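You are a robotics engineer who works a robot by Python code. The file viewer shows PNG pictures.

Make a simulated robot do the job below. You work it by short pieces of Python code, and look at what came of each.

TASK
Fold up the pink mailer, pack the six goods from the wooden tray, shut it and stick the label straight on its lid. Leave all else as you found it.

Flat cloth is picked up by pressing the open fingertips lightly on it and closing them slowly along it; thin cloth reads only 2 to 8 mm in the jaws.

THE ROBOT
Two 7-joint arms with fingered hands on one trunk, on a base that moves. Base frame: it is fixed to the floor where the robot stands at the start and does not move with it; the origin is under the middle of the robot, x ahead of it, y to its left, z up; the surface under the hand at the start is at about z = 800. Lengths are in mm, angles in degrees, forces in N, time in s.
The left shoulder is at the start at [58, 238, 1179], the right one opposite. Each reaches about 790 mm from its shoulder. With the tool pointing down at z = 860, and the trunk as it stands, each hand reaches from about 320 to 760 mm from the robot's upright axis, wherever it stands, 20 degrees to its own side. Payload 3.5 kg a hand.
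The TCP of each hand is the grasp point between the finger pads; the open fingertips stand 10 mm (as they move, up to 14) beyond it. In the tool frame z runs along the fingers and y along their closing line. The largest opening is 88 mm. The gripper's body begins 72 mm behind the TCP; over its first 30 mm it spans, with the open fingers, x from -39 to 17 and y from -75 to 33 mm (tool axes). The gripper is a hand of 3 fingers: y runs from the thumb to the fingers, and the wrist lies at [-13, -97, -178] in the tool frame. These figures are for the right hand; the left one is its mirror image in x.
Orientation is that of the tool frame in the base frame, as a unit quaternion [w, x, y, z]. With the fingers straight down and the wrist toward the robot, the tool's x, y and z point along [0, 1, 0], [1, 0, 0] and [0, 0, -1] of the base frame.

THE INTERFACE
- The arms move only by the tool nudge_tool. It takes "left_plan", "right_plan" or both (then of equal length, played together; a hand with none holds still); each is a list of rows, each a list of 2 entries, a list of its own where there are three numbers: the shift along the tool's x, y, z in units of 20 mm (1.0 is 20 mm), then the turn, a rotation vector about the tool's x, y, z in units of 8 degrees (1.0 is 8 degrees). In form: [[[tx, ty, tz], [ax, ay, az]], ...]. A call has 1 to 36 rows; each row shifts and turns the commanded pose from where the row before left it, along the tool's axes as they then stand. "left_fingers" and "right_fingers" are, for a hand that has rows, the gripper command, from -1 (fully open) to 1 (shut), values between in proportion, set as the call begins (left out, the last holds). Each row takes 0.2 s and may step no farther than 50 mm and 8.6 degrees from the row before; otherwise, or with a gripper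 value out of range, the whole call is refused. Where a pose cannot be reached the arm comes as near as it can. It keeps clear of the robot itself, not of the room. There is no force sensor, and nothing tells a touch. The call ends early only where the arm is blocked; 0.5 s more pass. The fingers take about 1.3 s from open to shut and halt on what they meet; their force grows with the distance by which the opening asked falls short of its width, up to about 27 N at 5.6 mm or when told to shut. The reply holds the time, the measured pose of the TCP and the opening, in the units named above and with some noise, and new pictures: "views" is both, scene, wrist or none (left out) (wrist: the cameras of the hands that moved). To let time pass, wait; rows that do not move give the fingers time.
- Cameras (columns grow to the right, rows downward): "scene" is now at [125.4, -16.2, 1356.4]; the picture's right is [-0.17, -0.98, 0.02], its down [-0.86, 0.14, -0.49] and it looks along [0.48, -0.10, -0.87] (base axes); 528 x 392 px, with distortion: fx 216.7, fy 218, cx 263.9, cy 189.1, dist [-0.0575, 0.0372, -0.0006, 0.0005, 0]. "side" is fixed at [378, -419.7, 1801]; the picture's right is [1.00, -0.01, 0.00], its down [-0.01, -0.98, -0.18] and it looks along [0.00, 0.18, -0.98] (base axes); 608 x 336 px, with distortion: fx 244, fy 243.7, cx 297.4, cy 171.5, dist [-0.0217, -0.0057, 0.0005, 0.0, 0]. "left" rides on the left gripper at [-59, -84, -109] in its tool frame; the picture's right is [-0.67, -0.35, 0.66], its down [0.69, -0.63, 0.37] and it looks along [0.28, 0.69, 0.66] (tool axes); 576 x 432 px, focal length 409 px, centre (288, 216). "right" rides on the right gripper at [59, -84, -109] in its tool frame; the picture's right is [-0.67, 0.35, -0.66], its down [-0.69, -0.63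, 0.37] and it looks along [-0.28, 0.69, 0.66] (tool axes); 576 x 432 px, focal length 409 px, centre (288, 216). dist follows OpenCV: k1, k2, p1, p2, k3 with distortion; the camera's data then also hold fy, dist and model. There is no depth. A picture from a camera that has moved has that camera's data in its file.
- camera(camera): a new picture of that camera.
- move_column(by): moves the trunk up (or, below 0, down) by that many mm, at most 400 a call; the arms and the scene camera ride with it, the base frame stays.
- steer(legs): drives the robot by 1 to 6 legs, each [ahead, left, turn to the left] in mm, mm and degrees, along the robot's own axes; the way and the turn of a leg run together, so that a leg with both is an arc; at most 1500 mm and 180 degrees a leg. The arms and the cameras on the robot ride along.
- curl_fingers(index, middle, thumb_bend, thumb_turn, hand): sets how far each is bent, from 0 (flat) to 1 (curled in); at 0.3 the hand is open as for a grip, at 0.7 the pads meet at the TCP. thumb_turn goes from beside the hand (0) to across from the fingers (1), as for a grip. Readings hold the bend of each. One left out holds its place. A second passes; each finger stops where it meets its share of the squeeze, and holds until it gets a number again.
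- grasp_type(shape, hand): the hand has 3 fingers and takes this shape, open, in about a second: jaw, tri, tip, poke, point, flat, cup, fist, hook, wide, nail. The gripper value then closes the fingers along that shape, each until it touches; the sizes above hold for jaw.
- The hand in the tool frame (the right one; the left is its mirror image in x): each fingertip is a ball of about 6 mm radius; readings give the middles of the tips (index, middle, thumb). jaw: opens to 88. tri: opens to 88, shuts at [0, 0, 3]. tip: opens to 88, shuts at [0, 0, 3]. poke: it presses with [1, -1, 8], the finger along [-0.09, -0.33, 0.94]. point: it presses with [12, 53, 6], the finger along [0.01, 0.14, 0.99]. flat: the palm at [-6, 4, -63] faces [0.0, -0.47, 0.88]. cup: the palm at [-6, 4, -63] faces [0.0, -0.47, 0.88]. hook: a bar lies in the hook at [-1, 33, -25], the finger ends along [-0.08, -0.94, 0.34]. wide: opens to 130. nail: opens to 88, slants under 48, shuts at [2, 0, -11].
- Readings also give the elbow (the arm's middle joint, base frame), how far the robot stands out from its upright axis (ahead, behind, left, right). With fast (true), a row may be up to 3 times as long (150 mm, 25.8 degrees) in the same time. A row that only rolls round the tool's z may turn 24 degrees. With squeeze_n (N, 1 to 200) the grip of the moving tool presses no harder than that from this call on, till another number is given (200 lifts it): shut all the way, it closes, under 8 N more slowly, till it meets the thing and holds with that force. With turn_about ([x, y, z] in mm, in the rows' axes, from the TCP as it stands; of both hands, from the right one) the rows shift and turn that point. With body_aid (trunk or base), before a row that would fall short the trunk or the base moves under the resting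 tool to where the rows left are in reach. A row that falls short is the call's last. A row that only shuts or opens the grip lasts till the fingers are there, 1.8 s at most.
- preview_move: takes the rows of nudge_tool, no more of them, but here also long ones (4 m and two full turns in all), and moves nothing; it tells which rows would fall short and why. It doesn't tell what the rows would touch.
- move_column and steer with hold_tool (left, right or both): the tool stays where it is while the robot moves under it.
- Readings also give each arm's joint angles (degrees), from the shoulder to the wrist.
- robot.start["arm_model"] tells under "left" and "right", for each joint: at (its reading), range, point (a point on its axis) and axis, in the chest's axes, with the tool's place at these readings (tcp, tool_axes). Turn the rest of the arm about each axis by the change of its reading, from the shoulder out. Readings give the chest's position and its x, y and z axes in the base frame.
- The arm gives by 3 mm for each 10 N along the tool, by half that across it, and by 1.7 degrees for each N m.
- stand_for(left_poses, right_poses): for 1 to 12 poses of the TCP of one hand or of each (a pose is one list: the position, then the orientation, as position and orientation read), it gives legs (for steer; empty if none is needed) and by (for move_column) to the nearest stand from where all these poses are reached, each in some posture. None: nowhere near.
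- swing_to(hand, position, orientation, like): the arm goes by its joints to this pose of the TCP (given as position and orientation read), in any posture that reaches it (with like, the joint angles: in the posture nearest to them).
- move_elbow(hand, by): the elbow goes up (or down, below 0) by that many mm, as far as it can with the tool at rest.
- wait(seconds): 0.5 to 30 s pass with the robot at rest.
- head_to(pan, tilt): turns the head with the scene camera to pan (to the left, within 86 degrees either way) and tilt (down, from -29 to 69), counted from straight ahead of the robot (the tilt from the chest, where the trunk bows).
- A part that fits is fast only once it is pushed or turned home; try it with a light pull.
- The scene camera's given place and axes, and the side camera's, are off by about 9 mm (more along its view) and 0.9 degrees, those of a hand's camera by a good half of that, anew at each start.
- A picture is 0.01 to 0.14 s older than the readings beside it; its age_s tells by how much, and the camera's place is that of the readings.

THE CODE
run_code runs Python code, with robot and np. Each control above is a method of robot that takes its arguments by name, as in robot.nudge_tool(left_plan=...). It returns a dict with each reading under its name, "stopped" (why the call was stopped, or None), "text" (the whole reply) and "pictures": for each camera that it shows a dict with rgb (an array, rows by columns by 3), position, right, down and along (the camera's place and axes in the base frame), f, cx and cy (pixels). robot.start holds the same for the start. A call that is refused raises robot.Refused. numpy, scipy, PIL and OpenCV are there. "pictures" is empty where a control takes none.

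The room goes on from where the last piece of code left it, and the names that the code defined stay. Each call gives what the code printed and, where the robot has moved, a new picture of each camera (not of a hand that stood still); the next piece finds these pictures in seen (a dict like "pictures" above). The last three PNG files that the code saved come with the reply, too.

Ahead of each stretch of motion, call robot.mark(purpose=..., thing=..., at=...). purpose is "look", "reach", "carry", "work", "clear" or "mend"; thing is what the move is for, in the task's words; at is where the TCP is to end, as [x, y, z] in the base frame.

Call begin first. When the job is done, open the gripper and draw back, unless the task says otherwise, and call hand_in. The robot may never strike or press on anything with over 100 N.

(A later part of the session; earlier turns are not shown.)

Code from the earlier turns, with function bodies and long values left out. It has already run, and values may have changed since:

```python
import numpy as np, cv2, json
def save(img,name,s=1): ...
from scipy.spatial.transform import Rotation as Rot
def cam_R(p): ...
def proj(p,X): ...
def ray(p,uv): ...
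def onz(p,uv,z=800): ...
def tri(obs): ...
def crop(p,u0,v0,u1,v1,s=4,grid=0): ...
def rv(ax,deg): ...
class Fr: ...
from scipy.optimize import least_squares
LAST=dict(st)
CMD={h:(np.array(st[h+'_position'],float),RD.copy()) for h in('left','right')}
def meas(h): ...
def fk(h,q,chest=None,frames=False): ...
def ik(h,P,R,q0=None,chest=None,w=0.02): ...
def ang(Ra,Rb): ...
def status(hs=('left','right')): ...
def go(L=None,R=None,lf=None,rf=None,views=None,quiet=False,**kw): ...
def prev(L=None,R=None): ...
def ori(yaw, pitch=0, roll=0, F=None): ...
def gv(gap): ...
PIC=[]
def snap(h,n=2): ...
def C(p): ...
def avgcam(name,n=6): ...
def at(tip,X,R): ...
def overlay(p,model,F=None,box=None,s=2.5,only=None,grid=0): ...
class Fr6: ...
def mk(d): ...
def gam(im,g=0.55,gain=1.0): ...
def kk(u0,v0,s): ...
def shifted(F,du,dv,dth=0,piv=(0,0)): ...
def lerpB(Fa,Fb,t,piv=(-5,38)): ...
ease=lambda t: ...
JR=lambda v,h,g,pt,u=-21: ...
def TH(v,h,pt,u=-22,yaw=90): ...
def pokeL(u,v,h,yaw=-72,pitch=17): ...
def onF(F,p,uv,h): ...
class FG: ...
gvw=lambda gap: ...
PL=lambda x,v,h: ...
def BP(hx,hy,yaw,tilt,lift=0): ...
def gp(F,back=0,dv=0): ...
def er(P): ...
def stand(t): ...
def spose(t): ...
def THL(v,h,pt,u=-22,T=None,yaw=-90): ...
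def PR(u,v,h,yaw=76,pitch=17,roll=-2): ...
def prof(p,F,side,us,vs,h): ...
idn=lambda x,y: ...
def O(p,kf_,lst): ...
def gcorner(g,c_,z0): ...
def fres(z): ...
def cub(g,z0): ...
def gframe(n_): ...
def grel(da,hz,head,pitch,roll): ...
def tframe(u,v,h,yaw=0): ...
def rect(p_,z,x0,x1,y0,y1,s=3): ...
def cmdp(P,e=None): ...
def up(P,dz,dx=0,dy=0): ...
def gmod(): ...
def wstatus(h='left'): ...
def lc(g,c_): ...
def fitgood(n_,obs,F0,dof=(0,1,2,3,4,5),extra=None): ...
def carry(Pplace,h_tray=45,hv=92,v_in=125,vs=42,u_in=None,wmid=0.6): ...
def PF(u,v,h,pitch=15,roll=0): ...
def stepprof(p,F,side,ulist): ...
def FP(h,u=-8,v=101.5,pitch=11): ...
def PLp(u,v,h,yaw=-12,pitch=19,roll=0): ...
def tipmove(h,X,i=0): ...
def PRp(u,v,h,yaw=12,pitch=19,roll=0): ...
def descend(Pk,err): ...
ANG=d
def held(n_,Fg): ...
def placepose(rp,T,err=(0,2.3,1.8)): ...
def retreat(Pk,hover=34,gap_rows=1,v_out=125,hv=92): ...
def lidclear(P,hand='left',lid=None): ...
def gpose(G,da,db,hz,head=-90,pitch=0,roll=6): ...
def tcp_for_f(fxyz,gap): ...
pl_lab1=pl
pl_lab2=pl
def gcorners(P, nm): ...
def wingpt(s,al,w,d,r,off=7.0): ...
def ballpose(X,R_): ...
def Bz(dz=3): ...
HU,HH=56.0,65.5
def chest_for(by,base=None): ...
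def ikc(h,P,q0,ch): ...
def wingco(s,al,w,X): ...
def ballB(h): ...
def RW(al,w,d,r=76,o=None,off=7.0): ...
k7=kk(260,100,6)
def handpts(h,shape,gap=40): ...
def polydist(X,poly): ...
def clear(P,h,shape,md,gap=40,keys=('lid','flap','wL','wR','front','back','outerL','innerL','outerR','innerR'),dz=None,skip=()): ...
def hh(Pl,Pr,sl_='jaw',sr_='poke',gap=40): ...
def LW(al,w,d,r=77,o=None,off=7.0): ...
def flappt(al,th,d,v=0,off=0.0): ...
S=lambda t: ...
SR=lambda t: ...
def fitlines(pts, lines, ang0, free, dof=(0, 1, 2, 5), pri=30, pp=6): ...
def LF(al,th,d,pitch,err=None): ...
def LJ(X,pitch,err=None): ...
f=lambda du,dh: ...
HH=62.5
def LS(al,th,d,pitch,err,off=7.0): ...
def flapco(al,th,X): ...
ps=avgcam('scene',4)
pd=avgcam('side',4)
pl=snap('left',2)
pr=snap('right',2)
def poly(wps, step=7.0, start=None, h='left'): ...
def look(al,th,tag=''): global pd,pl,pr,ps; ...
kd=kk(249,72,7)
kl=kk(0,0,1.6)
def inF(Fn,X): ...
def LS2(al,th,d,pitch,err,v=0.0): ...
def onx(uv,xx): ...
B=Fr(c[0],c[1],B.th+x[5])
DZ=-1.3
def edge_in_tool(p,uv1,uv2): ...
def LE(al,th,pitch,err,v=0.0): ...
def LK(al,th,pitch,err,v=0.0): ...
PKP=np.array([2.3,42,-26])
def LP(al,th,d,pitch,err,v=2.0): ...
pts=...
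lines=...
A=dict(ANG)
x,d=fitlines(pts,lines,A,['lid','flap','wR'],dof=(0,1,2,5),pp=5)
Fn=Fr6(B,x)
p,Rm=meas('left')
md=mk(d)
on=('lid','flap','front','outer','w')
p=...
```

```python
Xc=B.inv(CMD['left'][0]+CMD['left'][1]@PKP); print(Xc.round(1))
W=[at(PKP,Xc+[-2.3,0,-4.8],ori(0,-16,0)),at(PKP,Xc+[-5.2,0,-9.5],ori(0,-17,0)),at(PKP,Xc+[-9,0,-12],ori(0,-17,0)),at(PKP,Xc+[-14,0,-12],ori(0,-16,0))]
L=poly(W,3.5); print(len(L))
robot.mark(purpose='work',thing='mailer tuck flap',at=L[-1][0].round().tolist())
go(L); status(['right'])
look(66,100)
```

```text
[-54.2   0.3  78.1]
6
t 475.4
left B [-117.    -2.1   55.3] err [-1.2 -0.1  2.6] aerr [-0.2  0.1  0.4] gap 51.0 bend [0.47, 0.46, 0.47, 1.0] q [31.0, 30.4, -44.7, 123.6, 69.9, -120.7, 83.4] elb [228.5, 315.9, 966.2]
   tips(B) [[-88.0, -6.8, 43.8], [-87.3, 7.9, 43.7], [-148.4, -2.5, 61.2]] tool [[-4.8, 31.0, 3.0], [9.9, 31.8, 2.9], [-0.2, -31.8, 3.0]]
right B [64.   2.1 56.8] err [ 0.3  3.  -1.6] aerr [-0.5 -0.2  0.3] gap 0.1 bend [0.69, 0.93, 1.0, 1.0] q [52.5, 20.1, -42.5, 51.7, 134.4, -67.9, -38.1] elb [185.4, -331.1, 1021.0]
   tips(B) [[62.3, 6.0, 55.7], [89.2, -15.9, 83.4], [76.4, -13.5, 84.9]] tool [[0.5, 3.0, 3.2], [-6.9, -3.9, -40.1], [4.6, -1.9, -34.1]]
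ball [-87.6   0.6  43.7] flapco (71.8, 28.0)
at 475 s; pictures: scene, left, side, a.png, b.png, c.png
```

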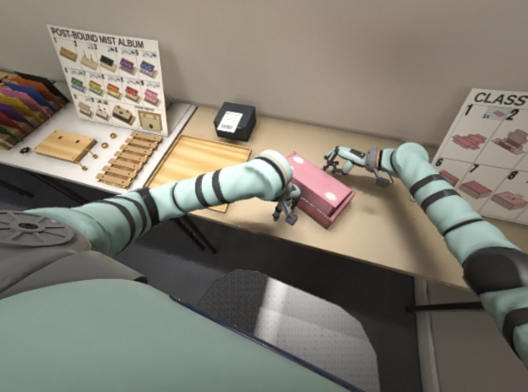

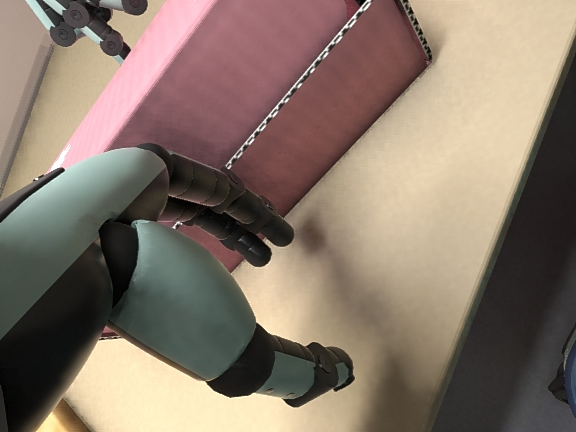

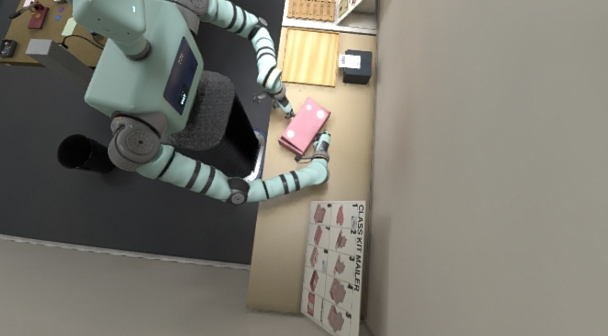

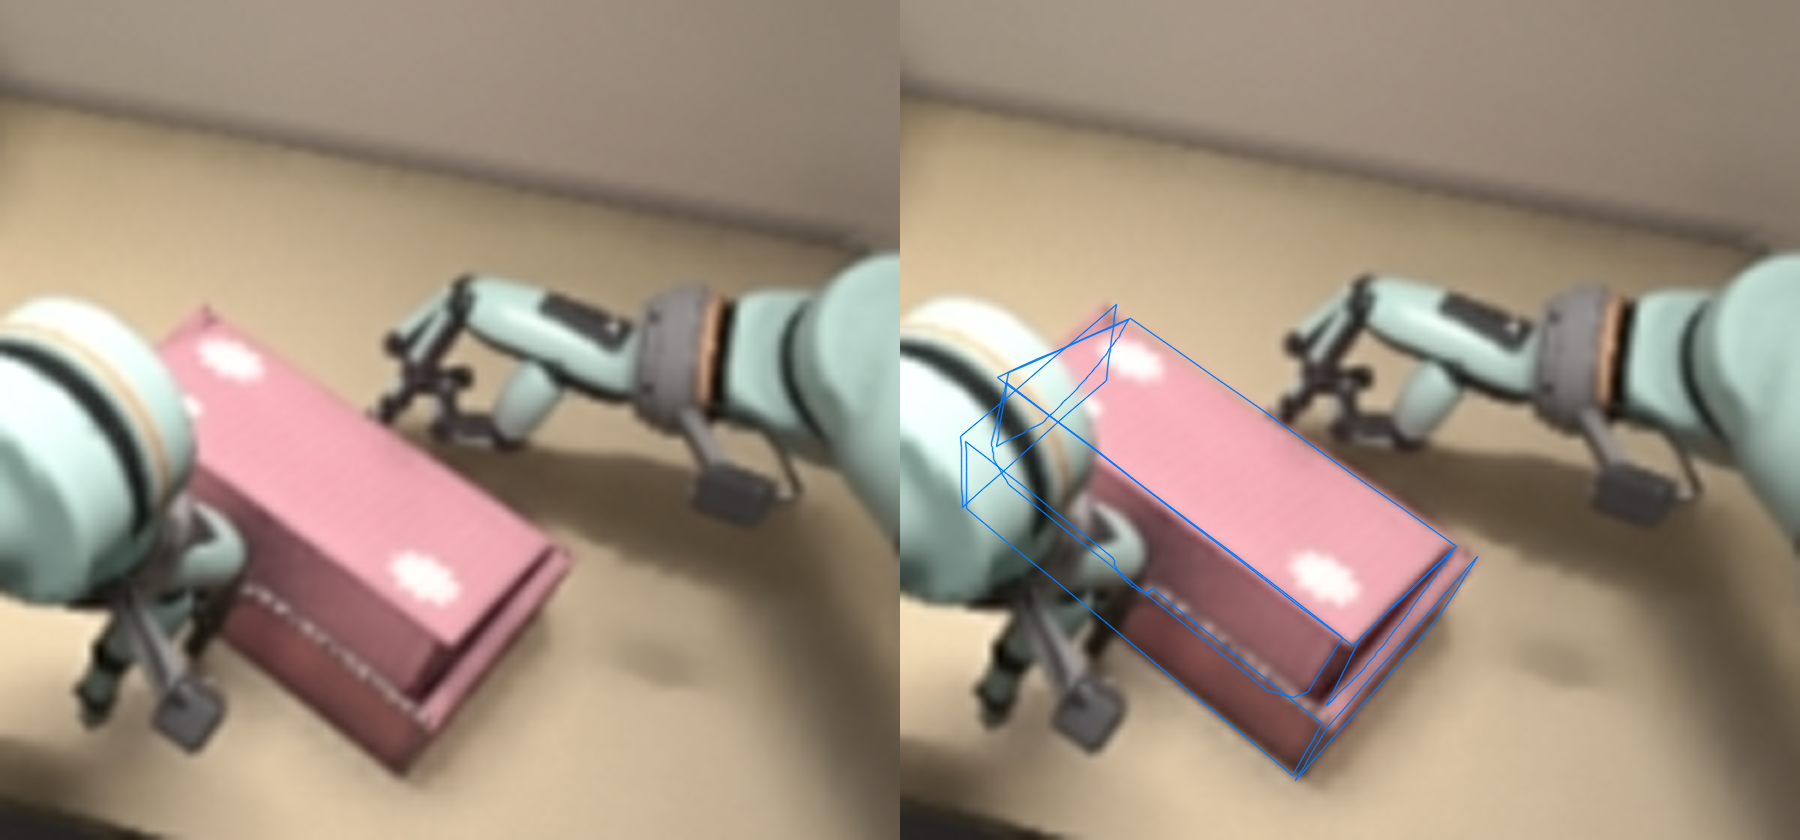

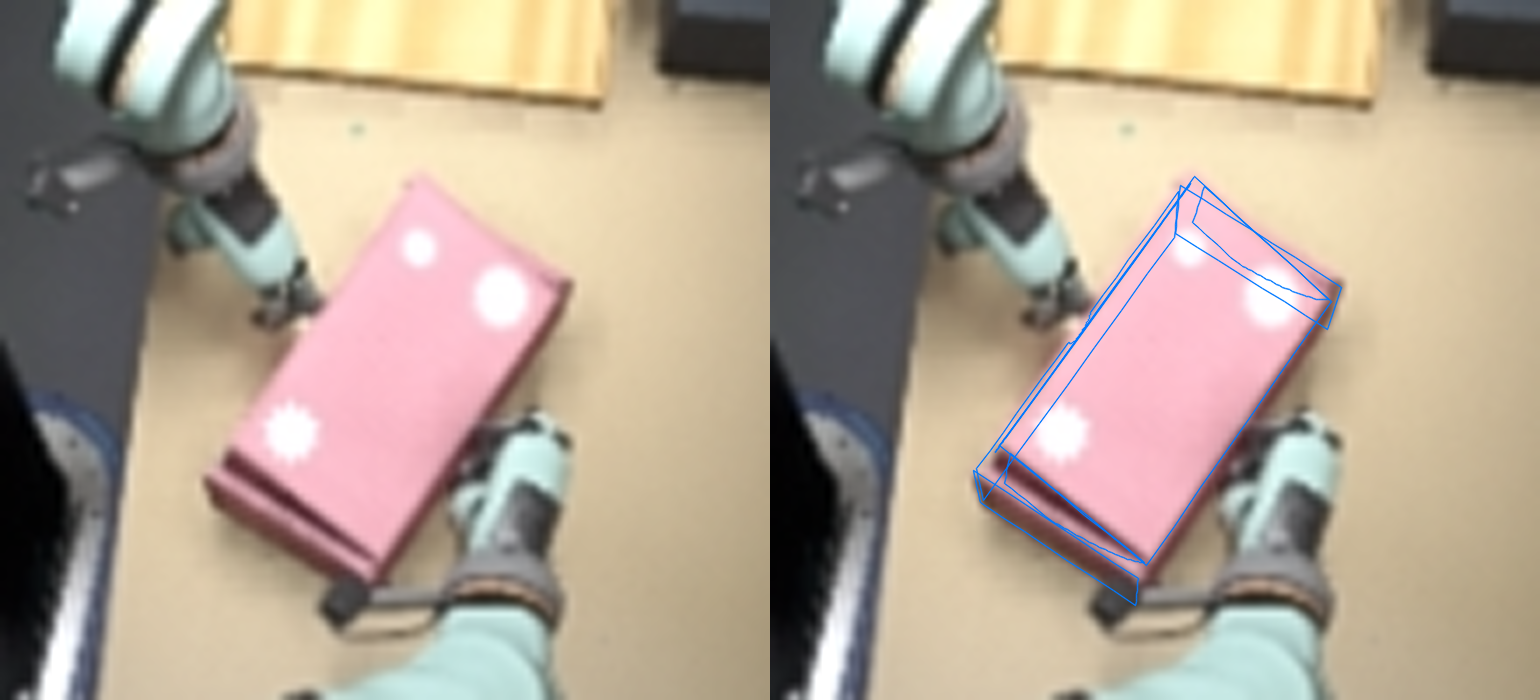

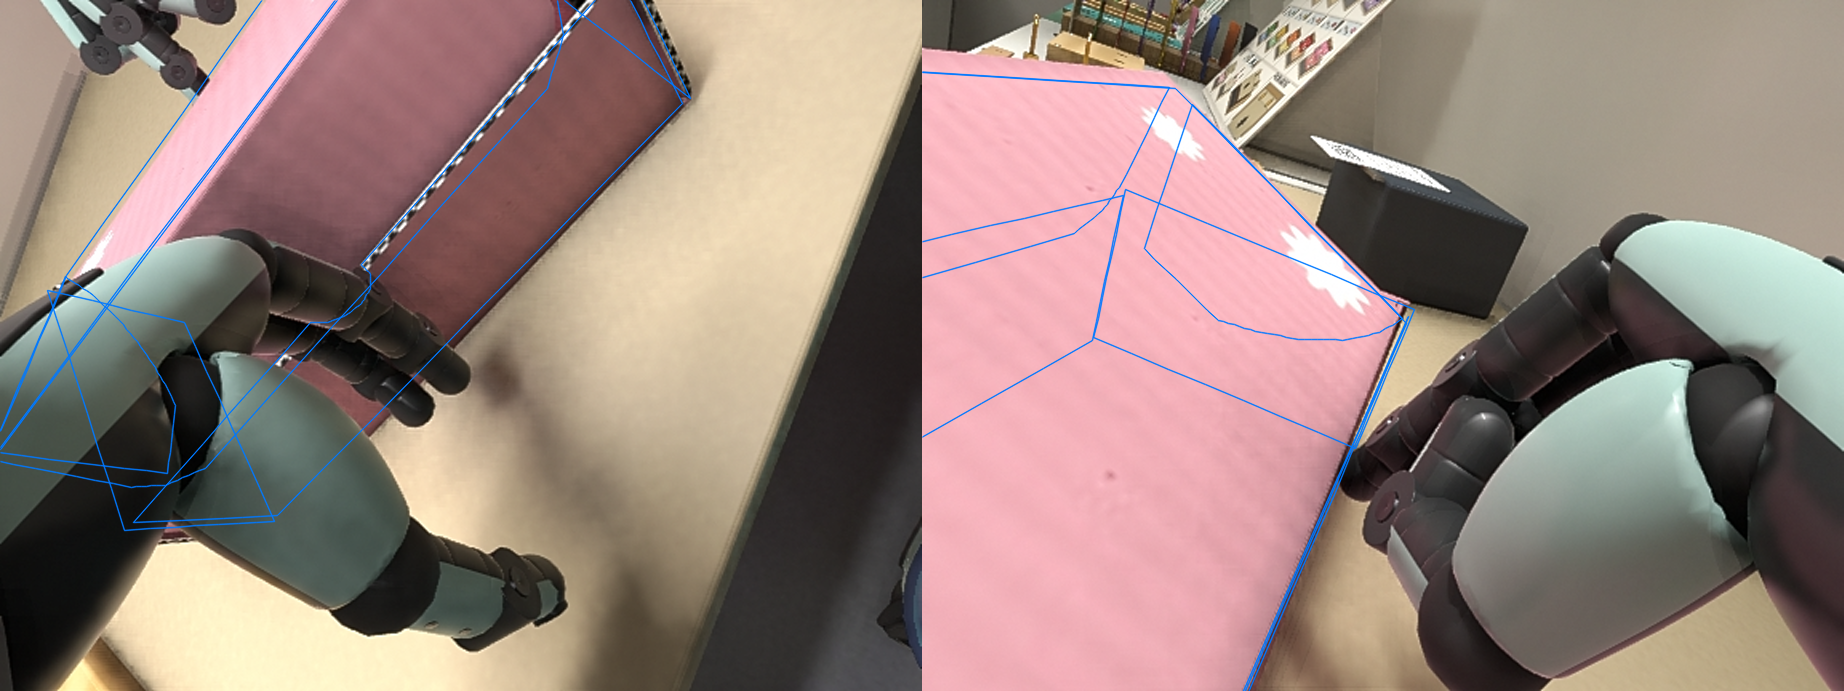

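```python
pr=snap('right',6)
save(gam(crop(pr,230,70,390,210,8),0.6),'a.png')
save(np.hstack([gam(pl_lab1['rgb'],0.7),gam(pl_lab2['rgb'],0.7)]),'b.png',1.6)
ps=avgcam('scene',8); pd=avgcam('side',8)
save(np.hstack([crop(ps,200,90,270,150,12),crop(pd,325,35,385,95,12)]),'c.png')
```

```text
at 475 s; pictures: a.png, b.png, c.png
```

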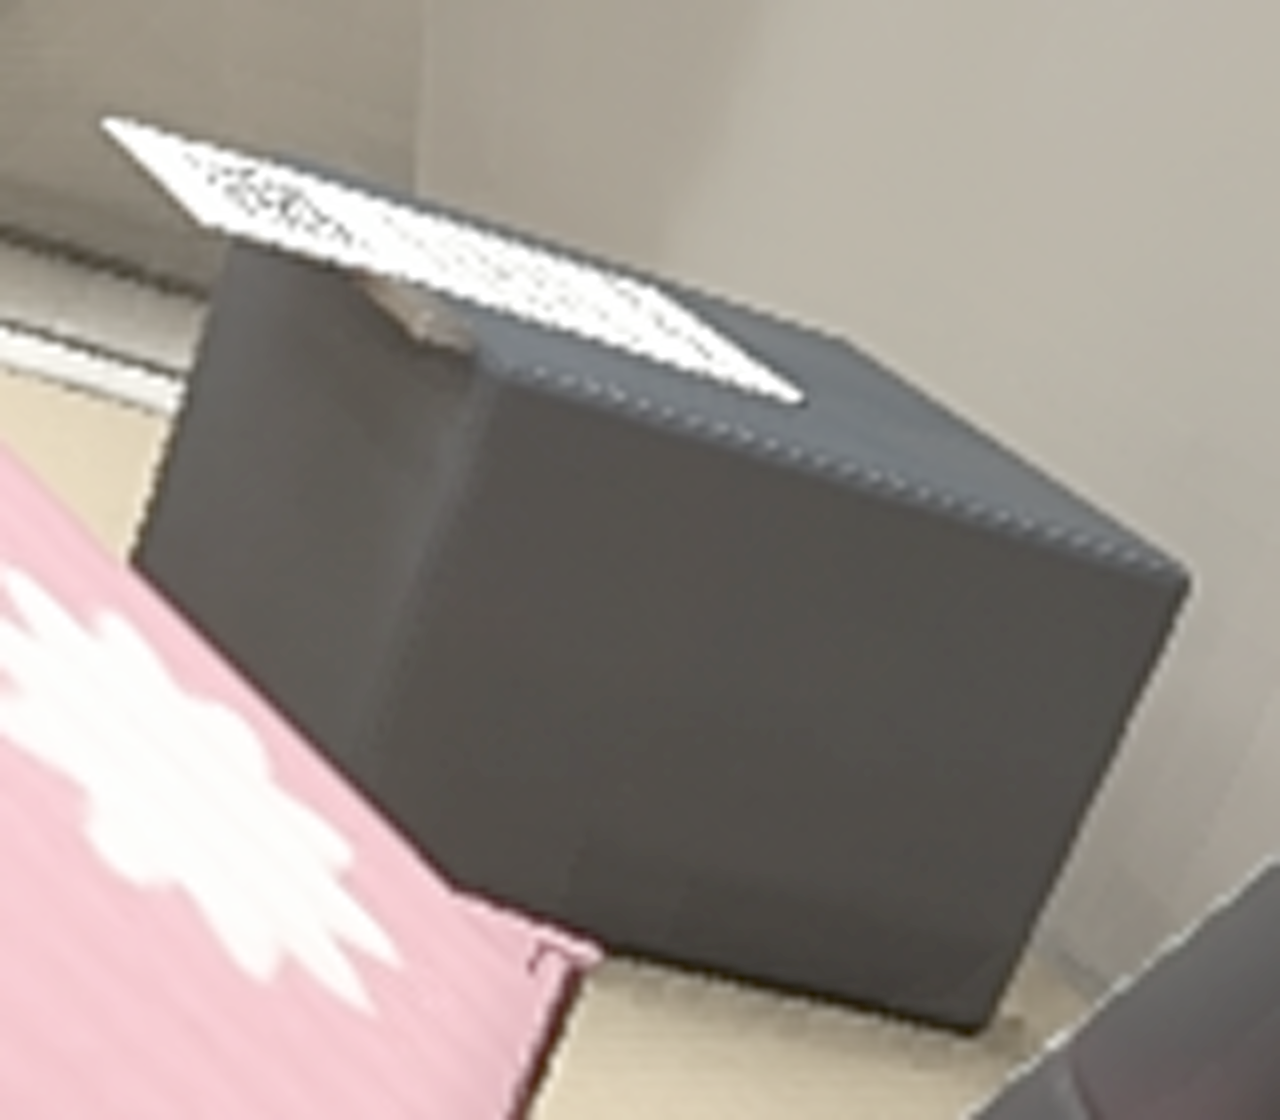

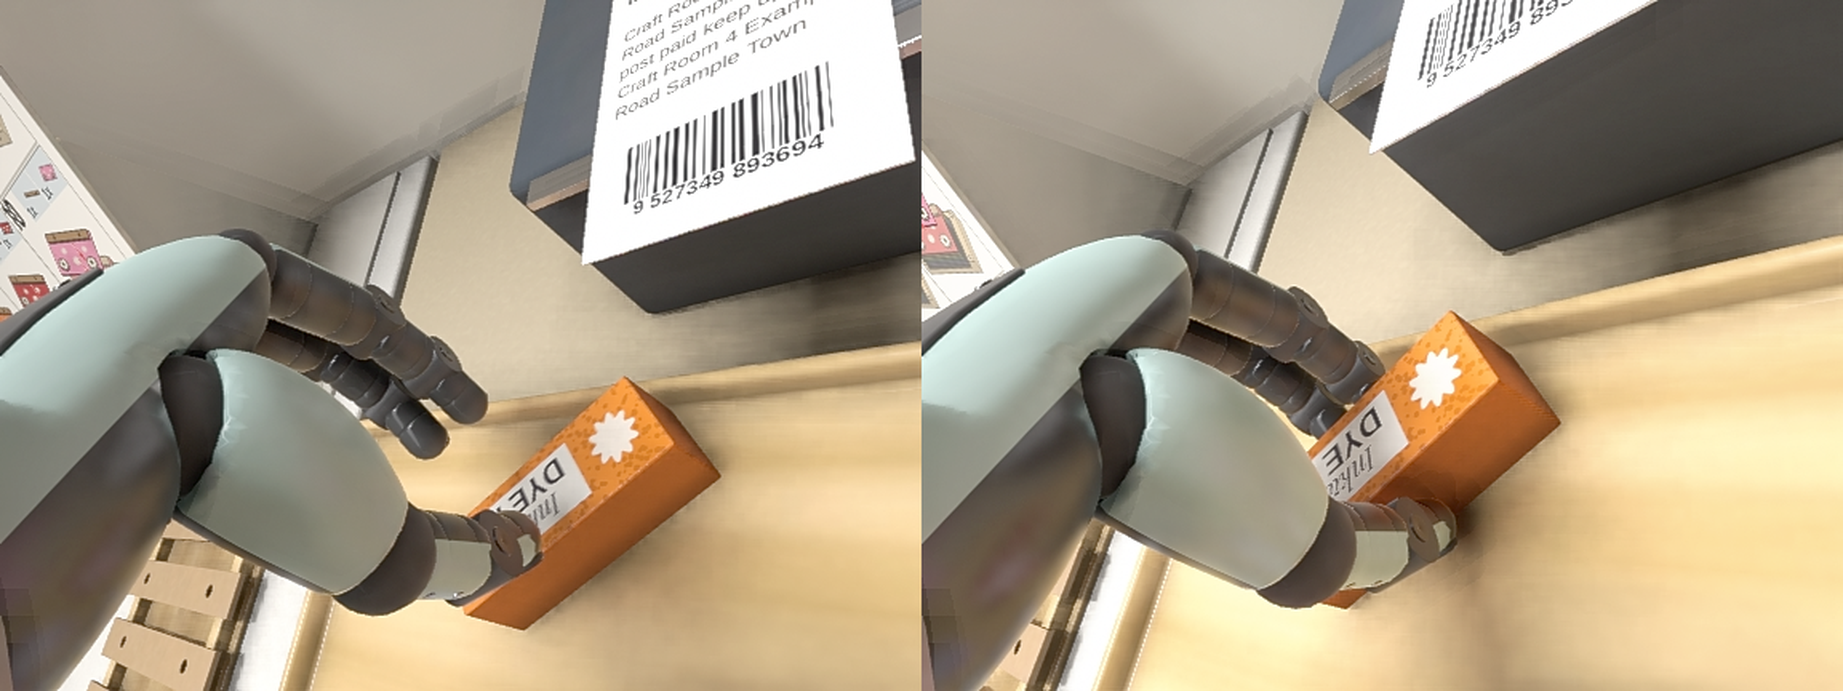

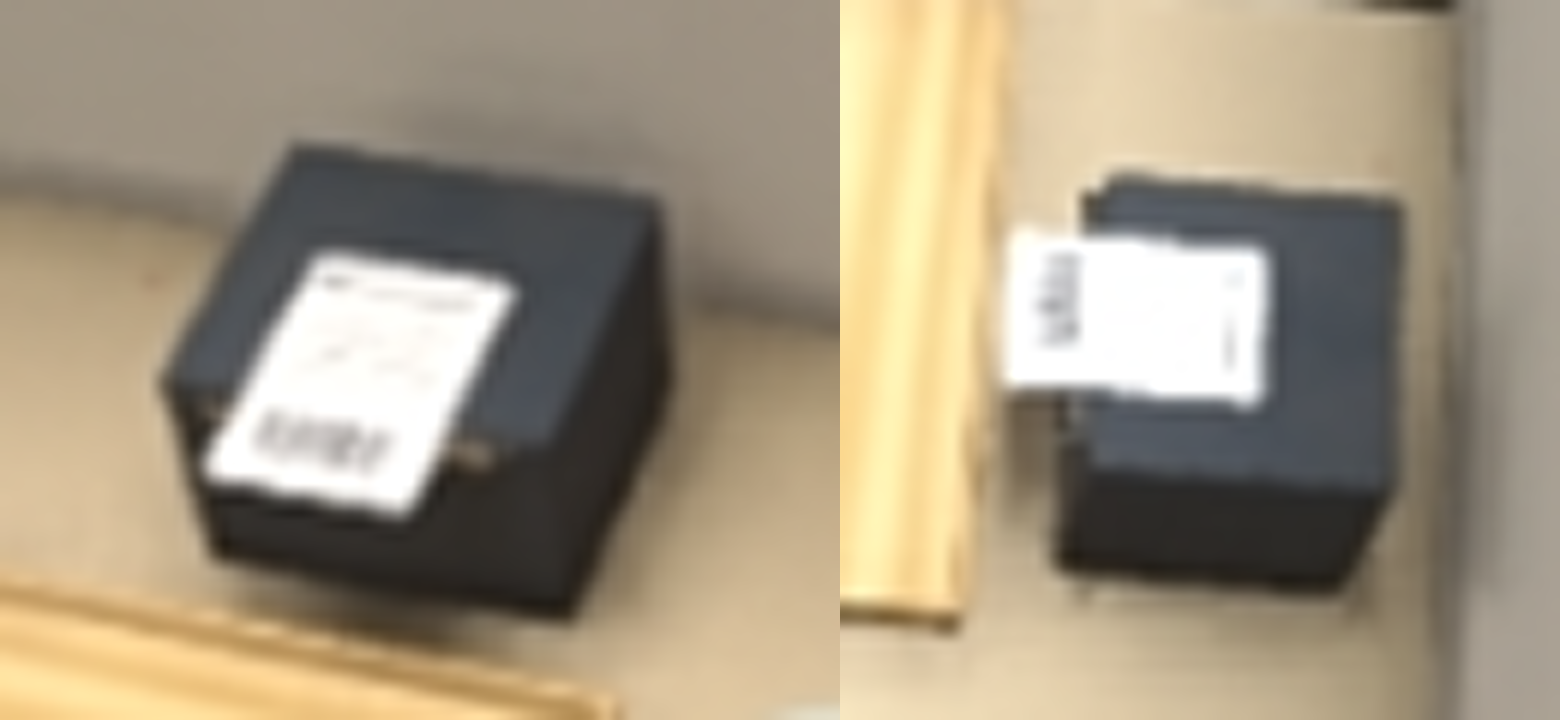

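```python
kr=kk(230,70,8); ks=kk(200,90,12); kdd=kk(325,35,12)
obs={'nl':[(pr,kr(100,118)),(pl_lab1,kl(583,264)),(pl_lab2,kl(1370-922,153)),(ps,ks(200,475)),(pd,kdd(1008-840,232))],
     'nr':[(pr,kr(207,223)),(pl_lab1,kl(914,160)),(ps,ks(408,520)),(pd,kdd(1003-840,386))],
     'fl':[(pr,kr(648,285)),(ps,ks(317,251)),(pd,kdd(1272-840,250))],
     'fr':[(pr,kr(808,402)),(ps,ks(520,285)),(pd,kdd(1262-840,405))]}
for k,o in obs.items():
    X,res=tri([(C(p),uv) for p,uv in o]); print(k,X.round(1),[r.tolist() for r in res])
def labc(z):
    x0,y0,z0,yaw,Lh,Wd=z; a=rv([0,0,1],yaw); c=np.array([x0,y0,z0])
    return {'nl':c+a@[0,Wd/2,0],'nr':c+a@[0,-Wd/2,0],'fl':c+a@[Lh,Wd/2,0],'fr':c+a@[Lh,-Wd/2,0]}
def f(z):
    P=labc(z); o=[]
    for k,ob in obs.items():
        for p,uv in ob: o+=list((proj(C(p),P[k])[0]-np.array(uv))/(0.6 if p.get('name') in('scene','side') else (1.5 if p is pr else 3)))
    return np.array(o)
s=least_squares(f,[573,240,873,-5,90,58],loss='soft_l1'); LAB=s.x; print(LAB.round(1),np.abs(s.fun).max().round(1))
for n,uv in(('bar left front',kl(528,206)),('bar left back',kl(527,180)),('top left front',kl(510,190))): print(n,onz(C(pl_lab1),uv,LAB[2]-1).round(1))
print('bar right',onz(C(pr),kr(415,340),LAB[2]-1).round(1),onz(C(pr),kr(470,345),LAB[2]-1).round(1),'foot',onz(C(pl_lab1),kl(650,314),800).round(1))
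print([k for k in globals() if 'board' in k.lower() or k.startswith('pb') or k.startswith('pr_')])
uv=proj(C(pd),np.array([[445,-357,800],[595,-369,1060]])); print(uv)
save(np.rot90(crop(pd,298,195,372,336,9),1).copy(),'a.png')
```

```text
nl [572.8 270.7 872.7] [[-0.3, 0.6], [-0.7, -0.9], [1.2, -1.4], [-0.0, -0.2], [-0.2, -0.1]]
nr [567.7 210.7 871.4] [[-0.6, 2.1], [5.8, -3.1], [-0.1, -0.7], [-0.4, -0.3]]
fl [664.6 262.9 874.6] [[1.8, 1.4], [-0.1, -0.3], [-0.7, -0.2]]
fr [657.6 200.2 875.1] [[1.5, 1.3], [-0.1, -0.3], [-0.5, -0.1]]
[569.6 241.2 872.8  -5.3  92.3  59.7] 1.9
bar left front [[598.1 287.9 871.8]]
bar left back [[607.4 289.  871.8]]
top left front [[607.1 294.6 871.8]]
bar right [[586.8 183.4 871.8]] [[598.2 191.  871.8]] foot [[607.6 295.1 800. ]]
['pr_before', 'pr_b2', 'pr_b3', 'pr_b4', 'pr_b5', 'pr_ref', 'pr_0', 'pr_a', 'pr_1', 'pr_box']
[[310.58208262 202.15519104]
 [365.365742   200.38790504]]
at 475 s; pictures: a.png
```

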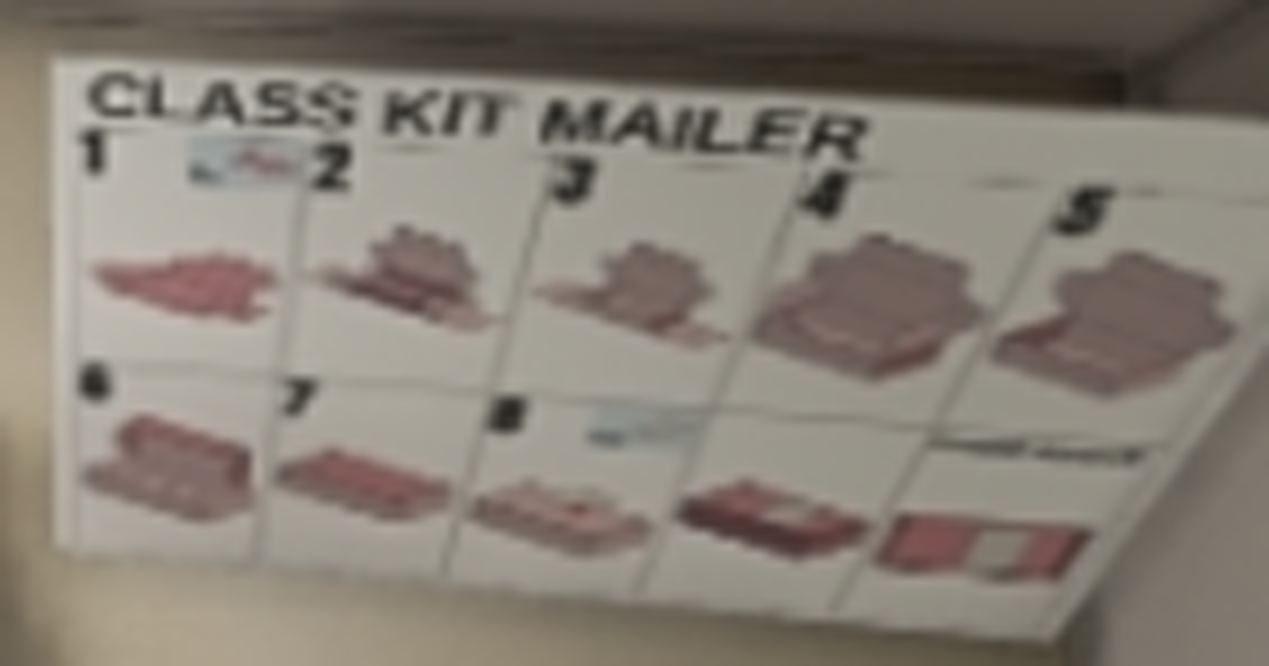

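```python
a=np.array([445,-357,800.]); b=np.array([595,-369,1060.]); up_=(b-a)/np.linalg.norm(b-a); rt=np.array([-0.1,-1,0]); rt=rt-(rt@up_)*up_; rt/=np.linalg.norm(rt)
nb=np.cross(rt,up_)
def onboard(p,uv):
    q=C(p); v=ray(q,uv)[0]; o=np.array(q['position']); return o+v*((a-o)@nb)/(v@nb)
pd=avgcam('side',24)
X=onboard(pd,(298+(666-548)/9,195+985/9)); print(X.round())
cands=[]
allp=[('PIC%d'%i,p) for i,p in enumerate(PIC)]+[(k,v) for k,v in list(globals().items()) if isinstance(v,dict) and 'rgb' in v and 'position' in v]+[('start_'+k,v) for k,v in robot.start['pictures'].items()]
for k,p in allp:
    q=C(p); dep=(X-np.array(q['position']))@np.array(q['along'])
    if dep<50: continue
    Y=(X-np.array(q['position']))@cam_R(q).T
    if max(abs(Y[0]),abs(Y[1]))/Y[2]>1.4: continue
    uv=proj(q,X)[0]; H,W=p['rgb'].shape[:2]
    if 5<uv[0]<W-5 and 5<uv[1]<H-5:
        d1=np.linalg.norm(proj(q,X+10*rt)[0]-uv); d2=np.linalg.norm(proj(q,X+10*up_)[0]-uv); cands.append((round(min(d1,d2),2),round(max(d1,d2),2),k,uv.round().tolist()))
cands.sort(reverse=True); print(cands[:25])
def rect(p,X,w=200,h=110,s=4):
    g=np.array(np.meshgrid(np.linspace(-w*0.8,w*0.2+40,w*s),np.linspace(h*0.7,-h*0.5,h*s))).reshape(2,-1).T
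    uv=proj(C(p),X+g[:,:1]*rt+g[:,1:]*up_).reshape(h*s,w*s,2).astype(np.float32)
    return cv2.remap(p['rgb'],uv[...,0],uv[...,1],cv2.INTER_CUBIC)
D=dict(allp); ims=[rect(pd,X)]+[rect(D[c[2]],X) for c in cands[:5]]
while len(ims)<6: ims.append(ims[0]*0)
save(np.vstack([np.hstack(ims[i:i+2]) for i in(0,2,4)]),'a.png')
```

```text
[ 437. -729.  850.]
[(np.float64(3.17), np.float64(3.5), 'S2', [468.0, 149.0]), (np.float64(3.17), np.float64(3.5), 'S1', [468.0, 150.0]), (np.float64(3.17), np.float64(3.5), 'S0', [468.0, 150.0]), (np.float64(3.14), np.float64(3.46), 'start_scene', [468.0, 151.0]), (np.float64(2.83), np.float64(3.67), 'sc', [425.0, 92.0]), (np.float64(1.94), np.float64(6.26), 'PIC168', [279.0, 48.0]), (np.float64(1.94), np.float64(6.26), 'PIC166', [279.0, 48.0]), (np.float64(1.86), np.float64(5.37), 'PIC189', [306.0, 65.0]), (np.float64(1.84), np.float64(6.44), 'PIC176', [267.0, 35.0]), (np.float64(1.84), np.float64(6.44), 'PIC175', [267.0, 35.0]), (np.float64(1.83), np.float64(6.41), 'PIC180', [265.0, 37.0]), (np.float64(1.83), np.float64(6.41), 'PIC179', [265.0, 37.0]), (np.float64(1.83), np.float64(6.38), 'PIC173', [270.0, 40.0]), (np.float64(1.82), np.float64(6.38), 'PIC170', [270.0, 39.0]), (np.float64(1.82), np.float64(2.95), 'start_side', [315.0, 303.0]), (np.float64(1.81), np.float64(2.96), 'v_', [311.0, 304.0]), (np.float64(1.81), np.float64(2.96), 'sd', [311.0, 304.0]), (np.float64(1.81), np.float64(2.96), 'pd_', [311.0, 304.0]), (np.float64(1.81), np.float64(2.96), 'pd', [311.0, 304.0]), (np.float64(1.81), np.float64(2.96), 'Dd', [311.0, 304.0]), (np.float64(1.81), np.float64(2.96), 'D2', [311.0, 304.0]), (np.float64(1.81), np.float64(2.96), 'D1', [311.0, 304.0]), (np.float64(1.81), np.float64(2.96), 'D0', [311.0, 304.0]), (np.float64(1.77), np.float64(6.25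), 'PIC182', [268.0, 37.0]), (np.float64(1.74), np.float64(6.34), 'PIC187', [263.0, 29.0])]
at 475 s; pictures: a.png
```

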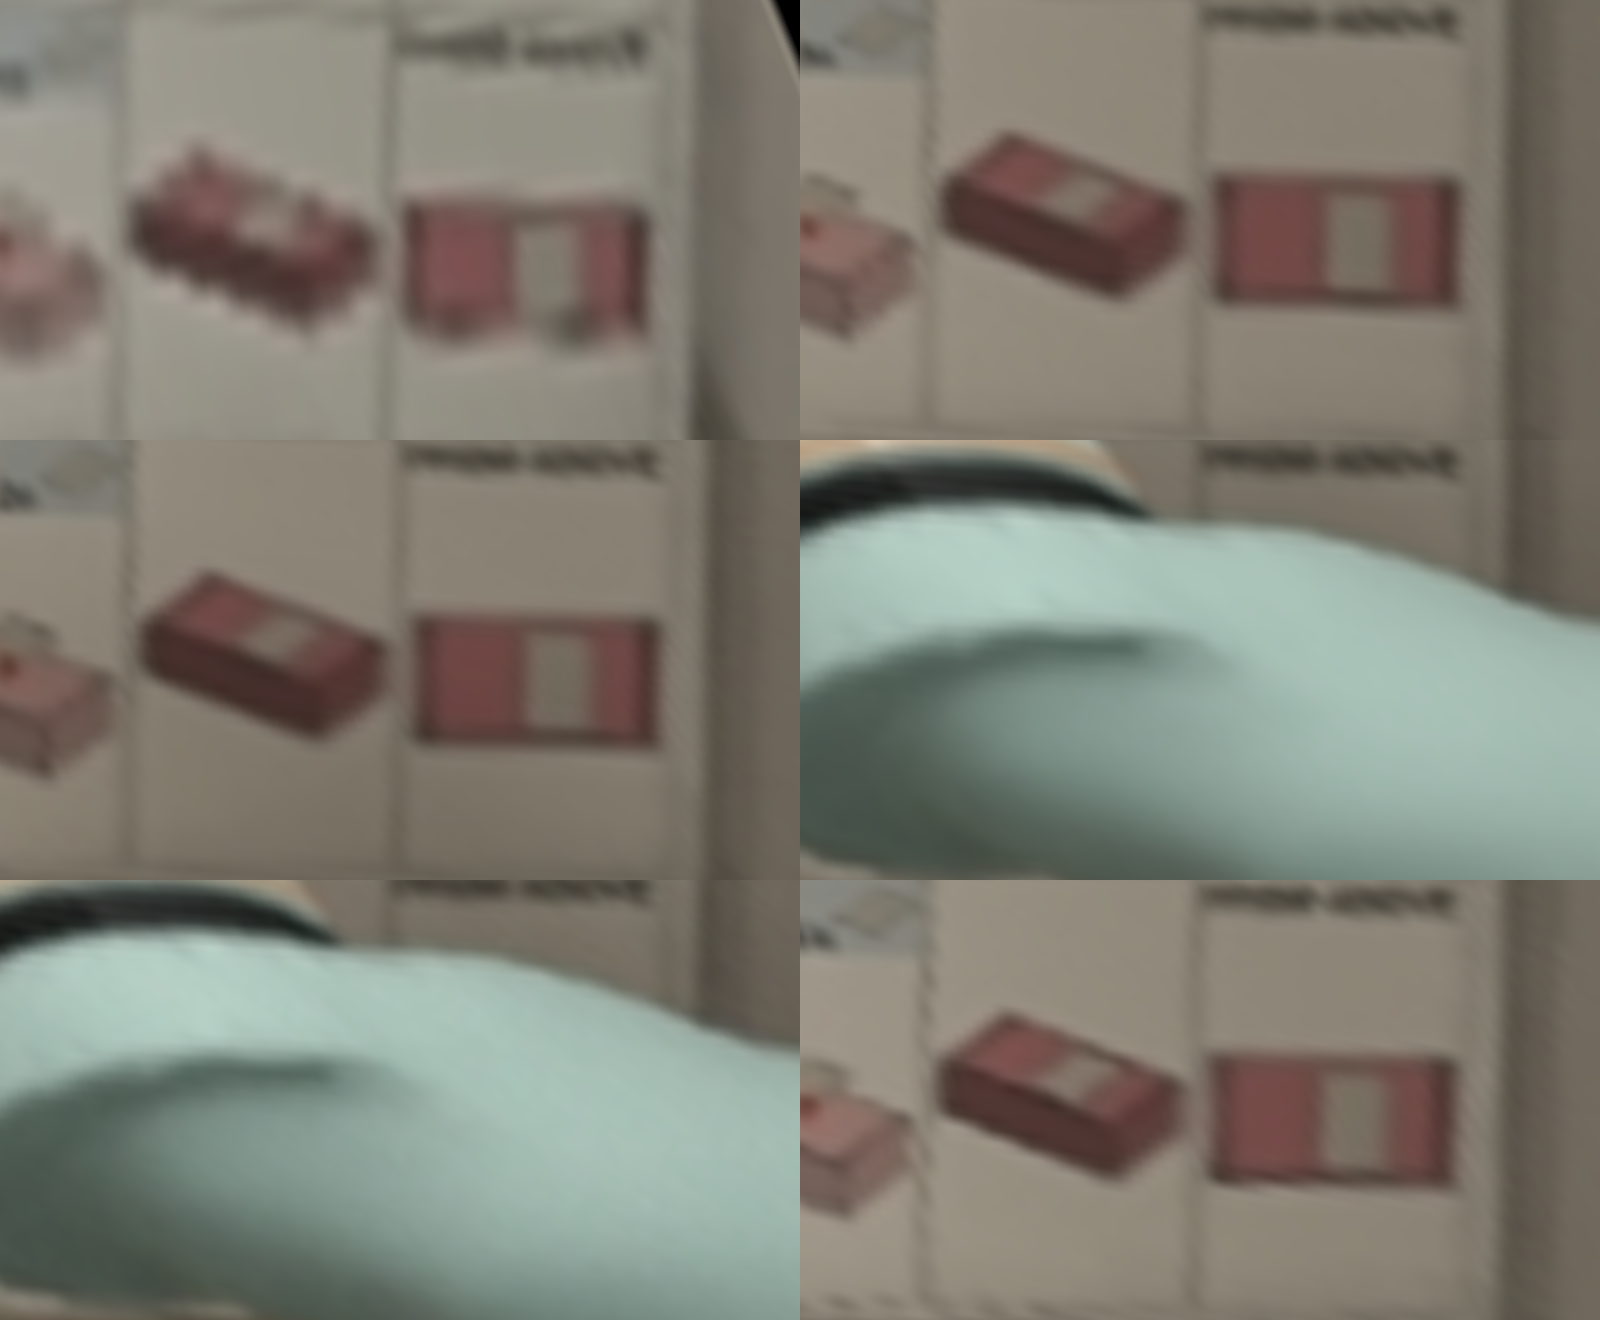

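```python
print(B.th, B.p((0,0,0)), LAST['left_joint angles'], LAST.get('chest'), [k for k in LAST if not k.startswith(('left','right'))])
```

```text
-34.708311196597755 [420.95160632 -50.67220724 800.        ] [31.0, 30.4, -44.7, 123.6, 69.9, -120.7, 83.4] None ['stopped', 'text', 'time', 'trunk travel left (down, up)', 'robot x, y, heading', 'stands out', 'chest position', 'chest axes', 'head pan, tilt', 'pictures', 'arm_model']
at 475 s; pictures: none, as the robot has not moved
```

```python
FL=Fr(LAB[0],LAB[1],LAB[3]); HL=LAB[2]-800
def Rinv(F,tilt,yaw=0):   # palm up: z along heading, dipped by tilt; y down
    return ori(180+yaw,-(90-tilt),0,F)
def Rnor(F,pitch): return ori(0,pitch,0,F)
print(Rinv(FL,0).round(2))
def track(h,L,q0=None,every=3):
    q=np.array(LAST[h+'_joint angles'] if q0 is None else q0,float); worst=0
    for i,P in enumerate(L):
        qn,e1,e2=ik(h,P[0],P[1],q); dq=np.abs(qn-q).max(); q=qn; fr=fk(h,q,None,True)[2]
        if i%every==0 or i==len(L)-1 or e1>2: print(i,q.round().astype(int).tolist(),round(e1,1),round(e2,1),'dq',round(dq),'elb',fr[3].round().astype(int).tolist(),'wr',fr[5].round().astype(int).tolist())
    return q
P0=CMD['left']; P1=(B.p((-150,20,120)),ori(0,0,0))
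print('normal')
L=poly([P1,(FL.p((-50,0,HL+25)),Rnor(FL,56)),(FL.p((13,0,HL)),Rnor(FL,58))],40); q=track('left',L)
L2=poly([(FL.p((-40,0,HL+60)),Rnor(FL,58)),(B.p((-34,-18,110)),Rnor(B,60)),(B.p((-34,-18,80)),Rnor(B,62))],40,start=L[-1]); track('left',L2,q)
print('inverted')
for q0 in([20,40,-50,110,30,-40,-100],[20,40,-50,110,-30,40,-40],[20,40,-50,110,120,-40,170]):
    for P in[(FL.p((13,0,HL)),Rinv(FL,0)),(B.p((-34,-18,90)),Rinv(B,18))]:
        q,e1,e2=ik('left',P[0],P[1],q0); print(q.round(),round(e1,1),round(e2,1),fk('left',q,None,True)[2][[3,5]].round().tolist())
```

```text
[[-0.09 -0.    1.  ]
 [-1.    0.   -0.09]
 [ 0.   -1.   -0.  ]]
normal
0 [29, 33, -44, 129, 66, -119, 83] 0.0 0.0 dq 6 elb [221, 332, 964] wr [277, 70, 1066]
3 [-2, -20, -9, 141, 35, -123, 17] 6.6 1.0 dq 36 elb [20, 129, 912] wr [245, 124, 1090]
4 [-3, -20, -5, 141, 33, -114, 10] 7.4 0.9 dq 9 elb [14, 133, 911] wr [247, 141, 1079]
5 [-5, -20, -1, 141, 33, -105, 3] 5.6 0.5 dq 9 elb [8, 136, 911] wr [247, 158, 1068]
6 [-6, -15, 0, 141, 34, -96, 2] 0.9 0.1 dq 9 elb [3, 162, 904] wr [245, 175, 1058]
9 [-8, -9, 8, 135, 35, -68, -8] 0.0 0.0 dq 9 elb [-2, 199, 898] wr [259, 214, 1018]
12 [-7, -4, 13, 124, 37, -41, -18] 0.0 0.0 dq 9 elb [6, 229, 895] wr [282, 247, 971]
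15 [-4, 6, 12, 109, 41, -12, -27] 0.0 0.0 dq 10 elb [31, 275, 895] wr [317, 275, 921]
17 [6, 14, 7, 90, 39, 4, -28] 0.0 0.0 dq 11 elb [97, 299, 903] wr [382, 271, 885]
0 [2, 9, 11, 101, 39, -5, -26] 0.0 0.0 dq 11 elb [70, 284, 897] wr [356, 274, 915]
3 [-7, 4, 5, 115, 38, -12, -26] 0.0 0.0 dq 5 elb [17, 264, 895] wr [299, 230, 938]
6 [-11, 3, -11, 118, 35, -7, -31] 0.0 0.0 dq 5 elb [-10, 256, 898] wr [260, 160, 927]
9 [-11, 1, -25, 115, 32, -3, -35] 0.0 0.0 dq 5 elb [-15, 241, 898] wr [226, 86, 916]
10 [-9, 6, -29, 107, 29, 10, -35] 0.0 0.0 dq 13 elb [1, 261, 897] wr [223, 80, 878]
inverted
[ 23.  57. -39. 101.  23. -56. -99.] 0.0 0.0 [[203.0, 439.0, 1032.0], [404.0, 244.0, 970.0]]
[  37.   30.  -58.  123.   49. -104.  -93.] 0.0 0.0 [[250.0, 303.0, 976.0], [261.0, 23.0, 1037.0]]
[ 42.  67. -67. 102.  18. -54. -74.] 0.0 0.0 [[249.0, 445.0, 1103.0], [404.0, 244.0, 970.0]]
[ 110.   26. -126.  121. -161.   59.  110.] 6.0 4.4 [[354.0, 158.0, 1280.0], [270.0, 8.0, 1050.0]]
[ 22. -13.  36. 101.  23. -69. 169.] 0.0 0.0 [[137.0, 152.0, 916.0], [404.0, 244.0, 970.0]]
[-11. -20. -17. 122.  21. -81. 169.] 23.4 15.0 [[-24.0, 135.0, 917.0], [246.0, 68.0, 989.0]]
at 475 s; pictures: none, as the robot has not moved
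```

```python
q0=np.array(LAST['left_joint angles'],float)
Pg=(FL.p((-40,0,HL+2)),Rinv(FL,0)); q1,_,_=ik('left',Pg[0],Pg[1],[25,50,-45,112,25,-65,-95]); print(q1.round())
def smooth(pts,n):
    from scipy.interpolate import CubicSpline
    pts=np.array(pts,float); s=np.r_[0,np.cumsum(np.linalg.norm(np.diff(pts,axis=0),axis=1))]; cs=CubicSpline(s/s[-1],pts,bc_type='natural')
    t=np.arange(1,n+1)/n; t=0.5*t+0.5*(3*t*t-2*t**3); return cs(t),t
n=30
Xs,t=smooth([CMD['left'][0],B.p((-150,10,85)),B.p((-160,90,125)),FL.p((-110,-15,HL+30)),Pg[0]],n)
tt=np.clip((np.arange(1,n+1)-1.5)/(n-2.5),0,1); tt=0.75*tt+0.25*(3*tt*tt-2*tt**3)
Rs=[fk('left',q0+(q1-q0)*a)[1] for a in tt]
dR0=Rot.from_matrix(CMD['left'][1]@fk('left',q0)[1].T).as_rotvec()
Rs=[Rot.from_rotvec(dR0*(1-a)).as_matrix()@R for a,R in zip(tt,Rs)]; Rs[-1]=Pg[1]
LL=list(zip(Xs,Rs)); print('max step',max(np.linalg.norm(a[0]-b[0]) for a,b in zip([CMD['left']]+LL[:-1],LL)).round(1),max(ang(a[1],b[1]) for a,b in zip([CMD['left']]+LL[:-1],LL)))
A=dict(ANG); A['lid']=66; A['flap']=100; md=mk(A); H=handpts('left','jaw',45)
print([(i,int(((H[:,:3]@P[1].T+P[0])[:,2]-H[:,3]).min()-800),clear(P,'left','jaw',md,45)[0]) for i,P in enumerate(LL)])
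track('left',LL,every=4); prev(LL)
```

```text
[ 16.  61. -38. 113.  19. -61. -91.]
max step 17.5 6.827626100002516
[(0, 40, 13), (1, 46, 21), (2, 52, 29), (3, 59, 38), (4, 66, 46), (5, 73, 54), (6, 80, 59), (7, 87, 64), (8, 93, 68), (9, 98, 72), (10, 102, 75), (11, 105, 77), (12, 106, 79), (13, 106, 81), (14, 104, 82), (15, 102, 86), (16, 98, 91), (17, 94, 96), (18, 88, 99), (19, 82, 103), (20, 75, 109), (21, 67, 115), (22, 59, 121), (23, 52, 128), (24, 45, 134), (25, 39, 141), (26, 34, 145), (27, 30, 148), (28, 27, 149), (29, 24, 148)]
0 [31, 31, -45, 124, 70, -121, 83] 0.0 0.0 dq 0 elb [228, 318, 963] wr [291, 53, 1055]
4 [33, 35, -47, 133, 75, -128, 81] 0.0 0.0 dq 2 elb [237, 335, 977] wr [262, 68, 1081]
8 [35, 43, -46, 140, 78, -130, 67] 0.0 0.0 dq 5 elb [249, 364, 1005] wr [254, 94, 1105]
12 [16, 25, -21, 141, 71, -144, 20] 0.1 0.0 dq 16 elb [155, 323, 925] wr [266, 134, 1111]
16 [10, 36, -17, 140, 57, -119, -20] 0.0 0.0 dq 9 elb [138, 387, 950] wr [277, 179, 1090]
20 [7, 51, -21, 133, 43, -92, -50] 0.0 0.0 dq 7 elb [132, 447, 997] wr [294, 215, 1050]
24 [10, 59, -30, 124, 29, -73, -73] 0.0 0.0 dq 5 elb [149, 466, 1029] wr [319, 235, 1008]
28 [16, 62, -39, 114, 19, -62, -90] 0.0 0.0 dq 4 elb [171, 467, 1045] wr [345, 249, 974]
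29 [17, 62, -39, 113, 19, -61, -90] 0.0 0.0 dq 2 elb [175, 464, 1044] wr [352, 249, 972]
every row is in reach
left fingertips at the last pose, as now bent (base frame): [[531.0, 252.0, 846.0], [529.0, 237.0, 845.0], [530.0, 247.0, 909.0]]
at 475 s; pictures: scene, side
```

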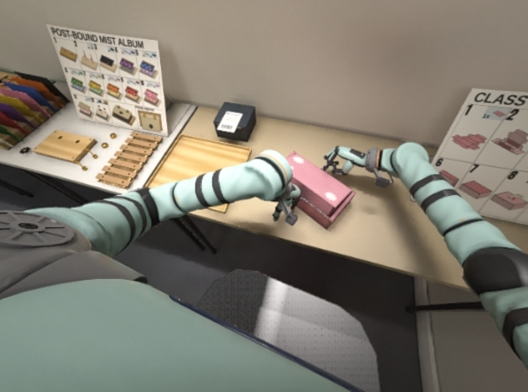

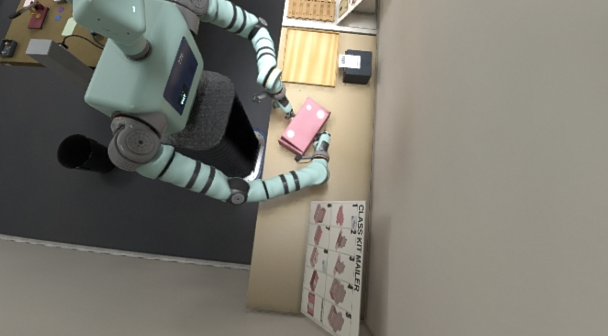

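```python
PK=np.array([1.5,0.5,3.0]); RR=CMD['right'][1]
def lidpt(al,s,v,off): a=np.radians(al); return np.array([HU-s*np.sin(a)+off*np.cos(a),v,HH+DZ+s*np.cos(a)+off*np.sin(a)])
def RP(al,s=95,v=0,err=(0.5,3,-1),off=8.8,R=None): return at(PK,lidpt(al,s,v,off)-np.array(err,float),RR if R is None else R)
b0=B.inv(CMD['right'][0]+RR@PK); print(b0.round(1))
Xr,_=smooth([b0,b0+[7,-1,22],[50,-3,108],[5,-3,124],lidpt(66,95,0,8.8+7)-[0.5,3,-1]],20)
Rr=[at(PK,X,RR) for X in Xr]+[RP(a) for a in np.linspace(65,74,6)]
print([clear(P,'right','poke',md)[0] for P in Rr[:21]])
Pg=(FL.p((-38,0,HL+2)),Rinv(FL,3)); 
Xs,t=smooth([CMD['left'][0],B.p((-148,10,85)),B.p((-150,90,120)),FL.p((-110,-15,HL+30)),Pg[0]],26)
q1,_,_=ik('left',Pg[0],Pg[1],q1); n=26
tt=np.clip((np.arange(1,n+1)-1.0)/(n-1.5),0,1); tt=0.85*tt+0.15*(3*tt*tt-2*tt**3)
Rs=[Rot.from_rotvec(dR0*(1-a)).as_matrix()@fk('left',q0+(q1-q0)*a)[1] for a in tt]; Rs[-1]=Pg[1]
LL=list(zip(Xs,Rs)); print('max step',max(np.linalg.norm(a[0]-b[0]) for a,b in zip([CMD['left']]+LL[:-1],LL)).round(1),max(ang(a[1],b[1]) for a,b in zip([CMD['left']]+LL[:-1],LL)))
print([hh(a,b)[0] for a,b in zip(LL,Rr)])
r=prev(LL,Rr)
if r['text'].startswith('every row'):
    robot.mark(purpose='work',thing='mailer lid (right hand), left hand on its way to the label',at=Rr[-1][0].round().tolist())
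    go(LL,Rr,lf=gv(28))
    look(74,98)
```

```text
[61.   0.6 57. ]
[-1, 3, 8, 13, 18, 24, 28, 32, 35, 36, 37, 36, 35, 32, 29, 25, 21, 17, 13, 10, 5]
max step 20.4 7.323848434193032
[124, 134, 144, 152, 158, 161, 159, 156, 153, 152, 153, 157, 163, 171, 180, 189, 198, 208, 215, 221, 224, 228, 230, 231, 233, 233]
every row is in reach
left fingertips at the last pose, as now bent (base frame): [[531.0, 252.0, 846.0], [530.0, 237.0, 845.0], [534.0, 247.0, 909.0]]
right fingertips at the last pose, as now bent (base frame): [[396.0, -30.0, 896.0], [406.0, -64.0, 923.0], [396.0, -54.0, 924.0]]
t 481.2
left B [-81.  306.5  76.8] err [-3.9  0.6  2. ] aerr [ 0.1 -0.   0.4] gap 28.7 bend [0.57, 0.57, 0.57, 1.0] q [30.9, 72.0, -58.2, 114.8, 21.7, -61.1, -75.8] elb [211.5, 469.5, 1104.9]
   tips(B) [[-81.7, 311.7, 57.0], [-74.4, 299.0, 56.4], [-78.7, 308.5, 97.0]] tool [[-4.8, 19.7, 3.0], [9.8, 20.3, 3.0], [-0.6, -20.3, 1.9]]
right B [-29.9   0.2  97.8] err [ 0.8  4.6 -0.5] aerr [-0.5 -0.2  0.3] gap 0.1 bend [0.71, 0.93, 1.0, 1.0] q [46.1, 30.5, -50.6, 86.8, 118.1, -49.4, -18.9] elb [150.6, -382.3, 1010.4]
   tips(B) [[-32.8, 1.8, 96.9], [-4.7, -17.9, 124.4], [-17.5, -15.4, 125.9]] tool [[1.9, 0.9, 2.7], [-6.9, -3.9, -40.1], [4.6, -1.9, -34.1]]
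ball [-78.  305.3  56.7] flapco (39.5, 24.5)
at 481 s; pictures: scene, right, left, side, a.png, b.png, c.png
```

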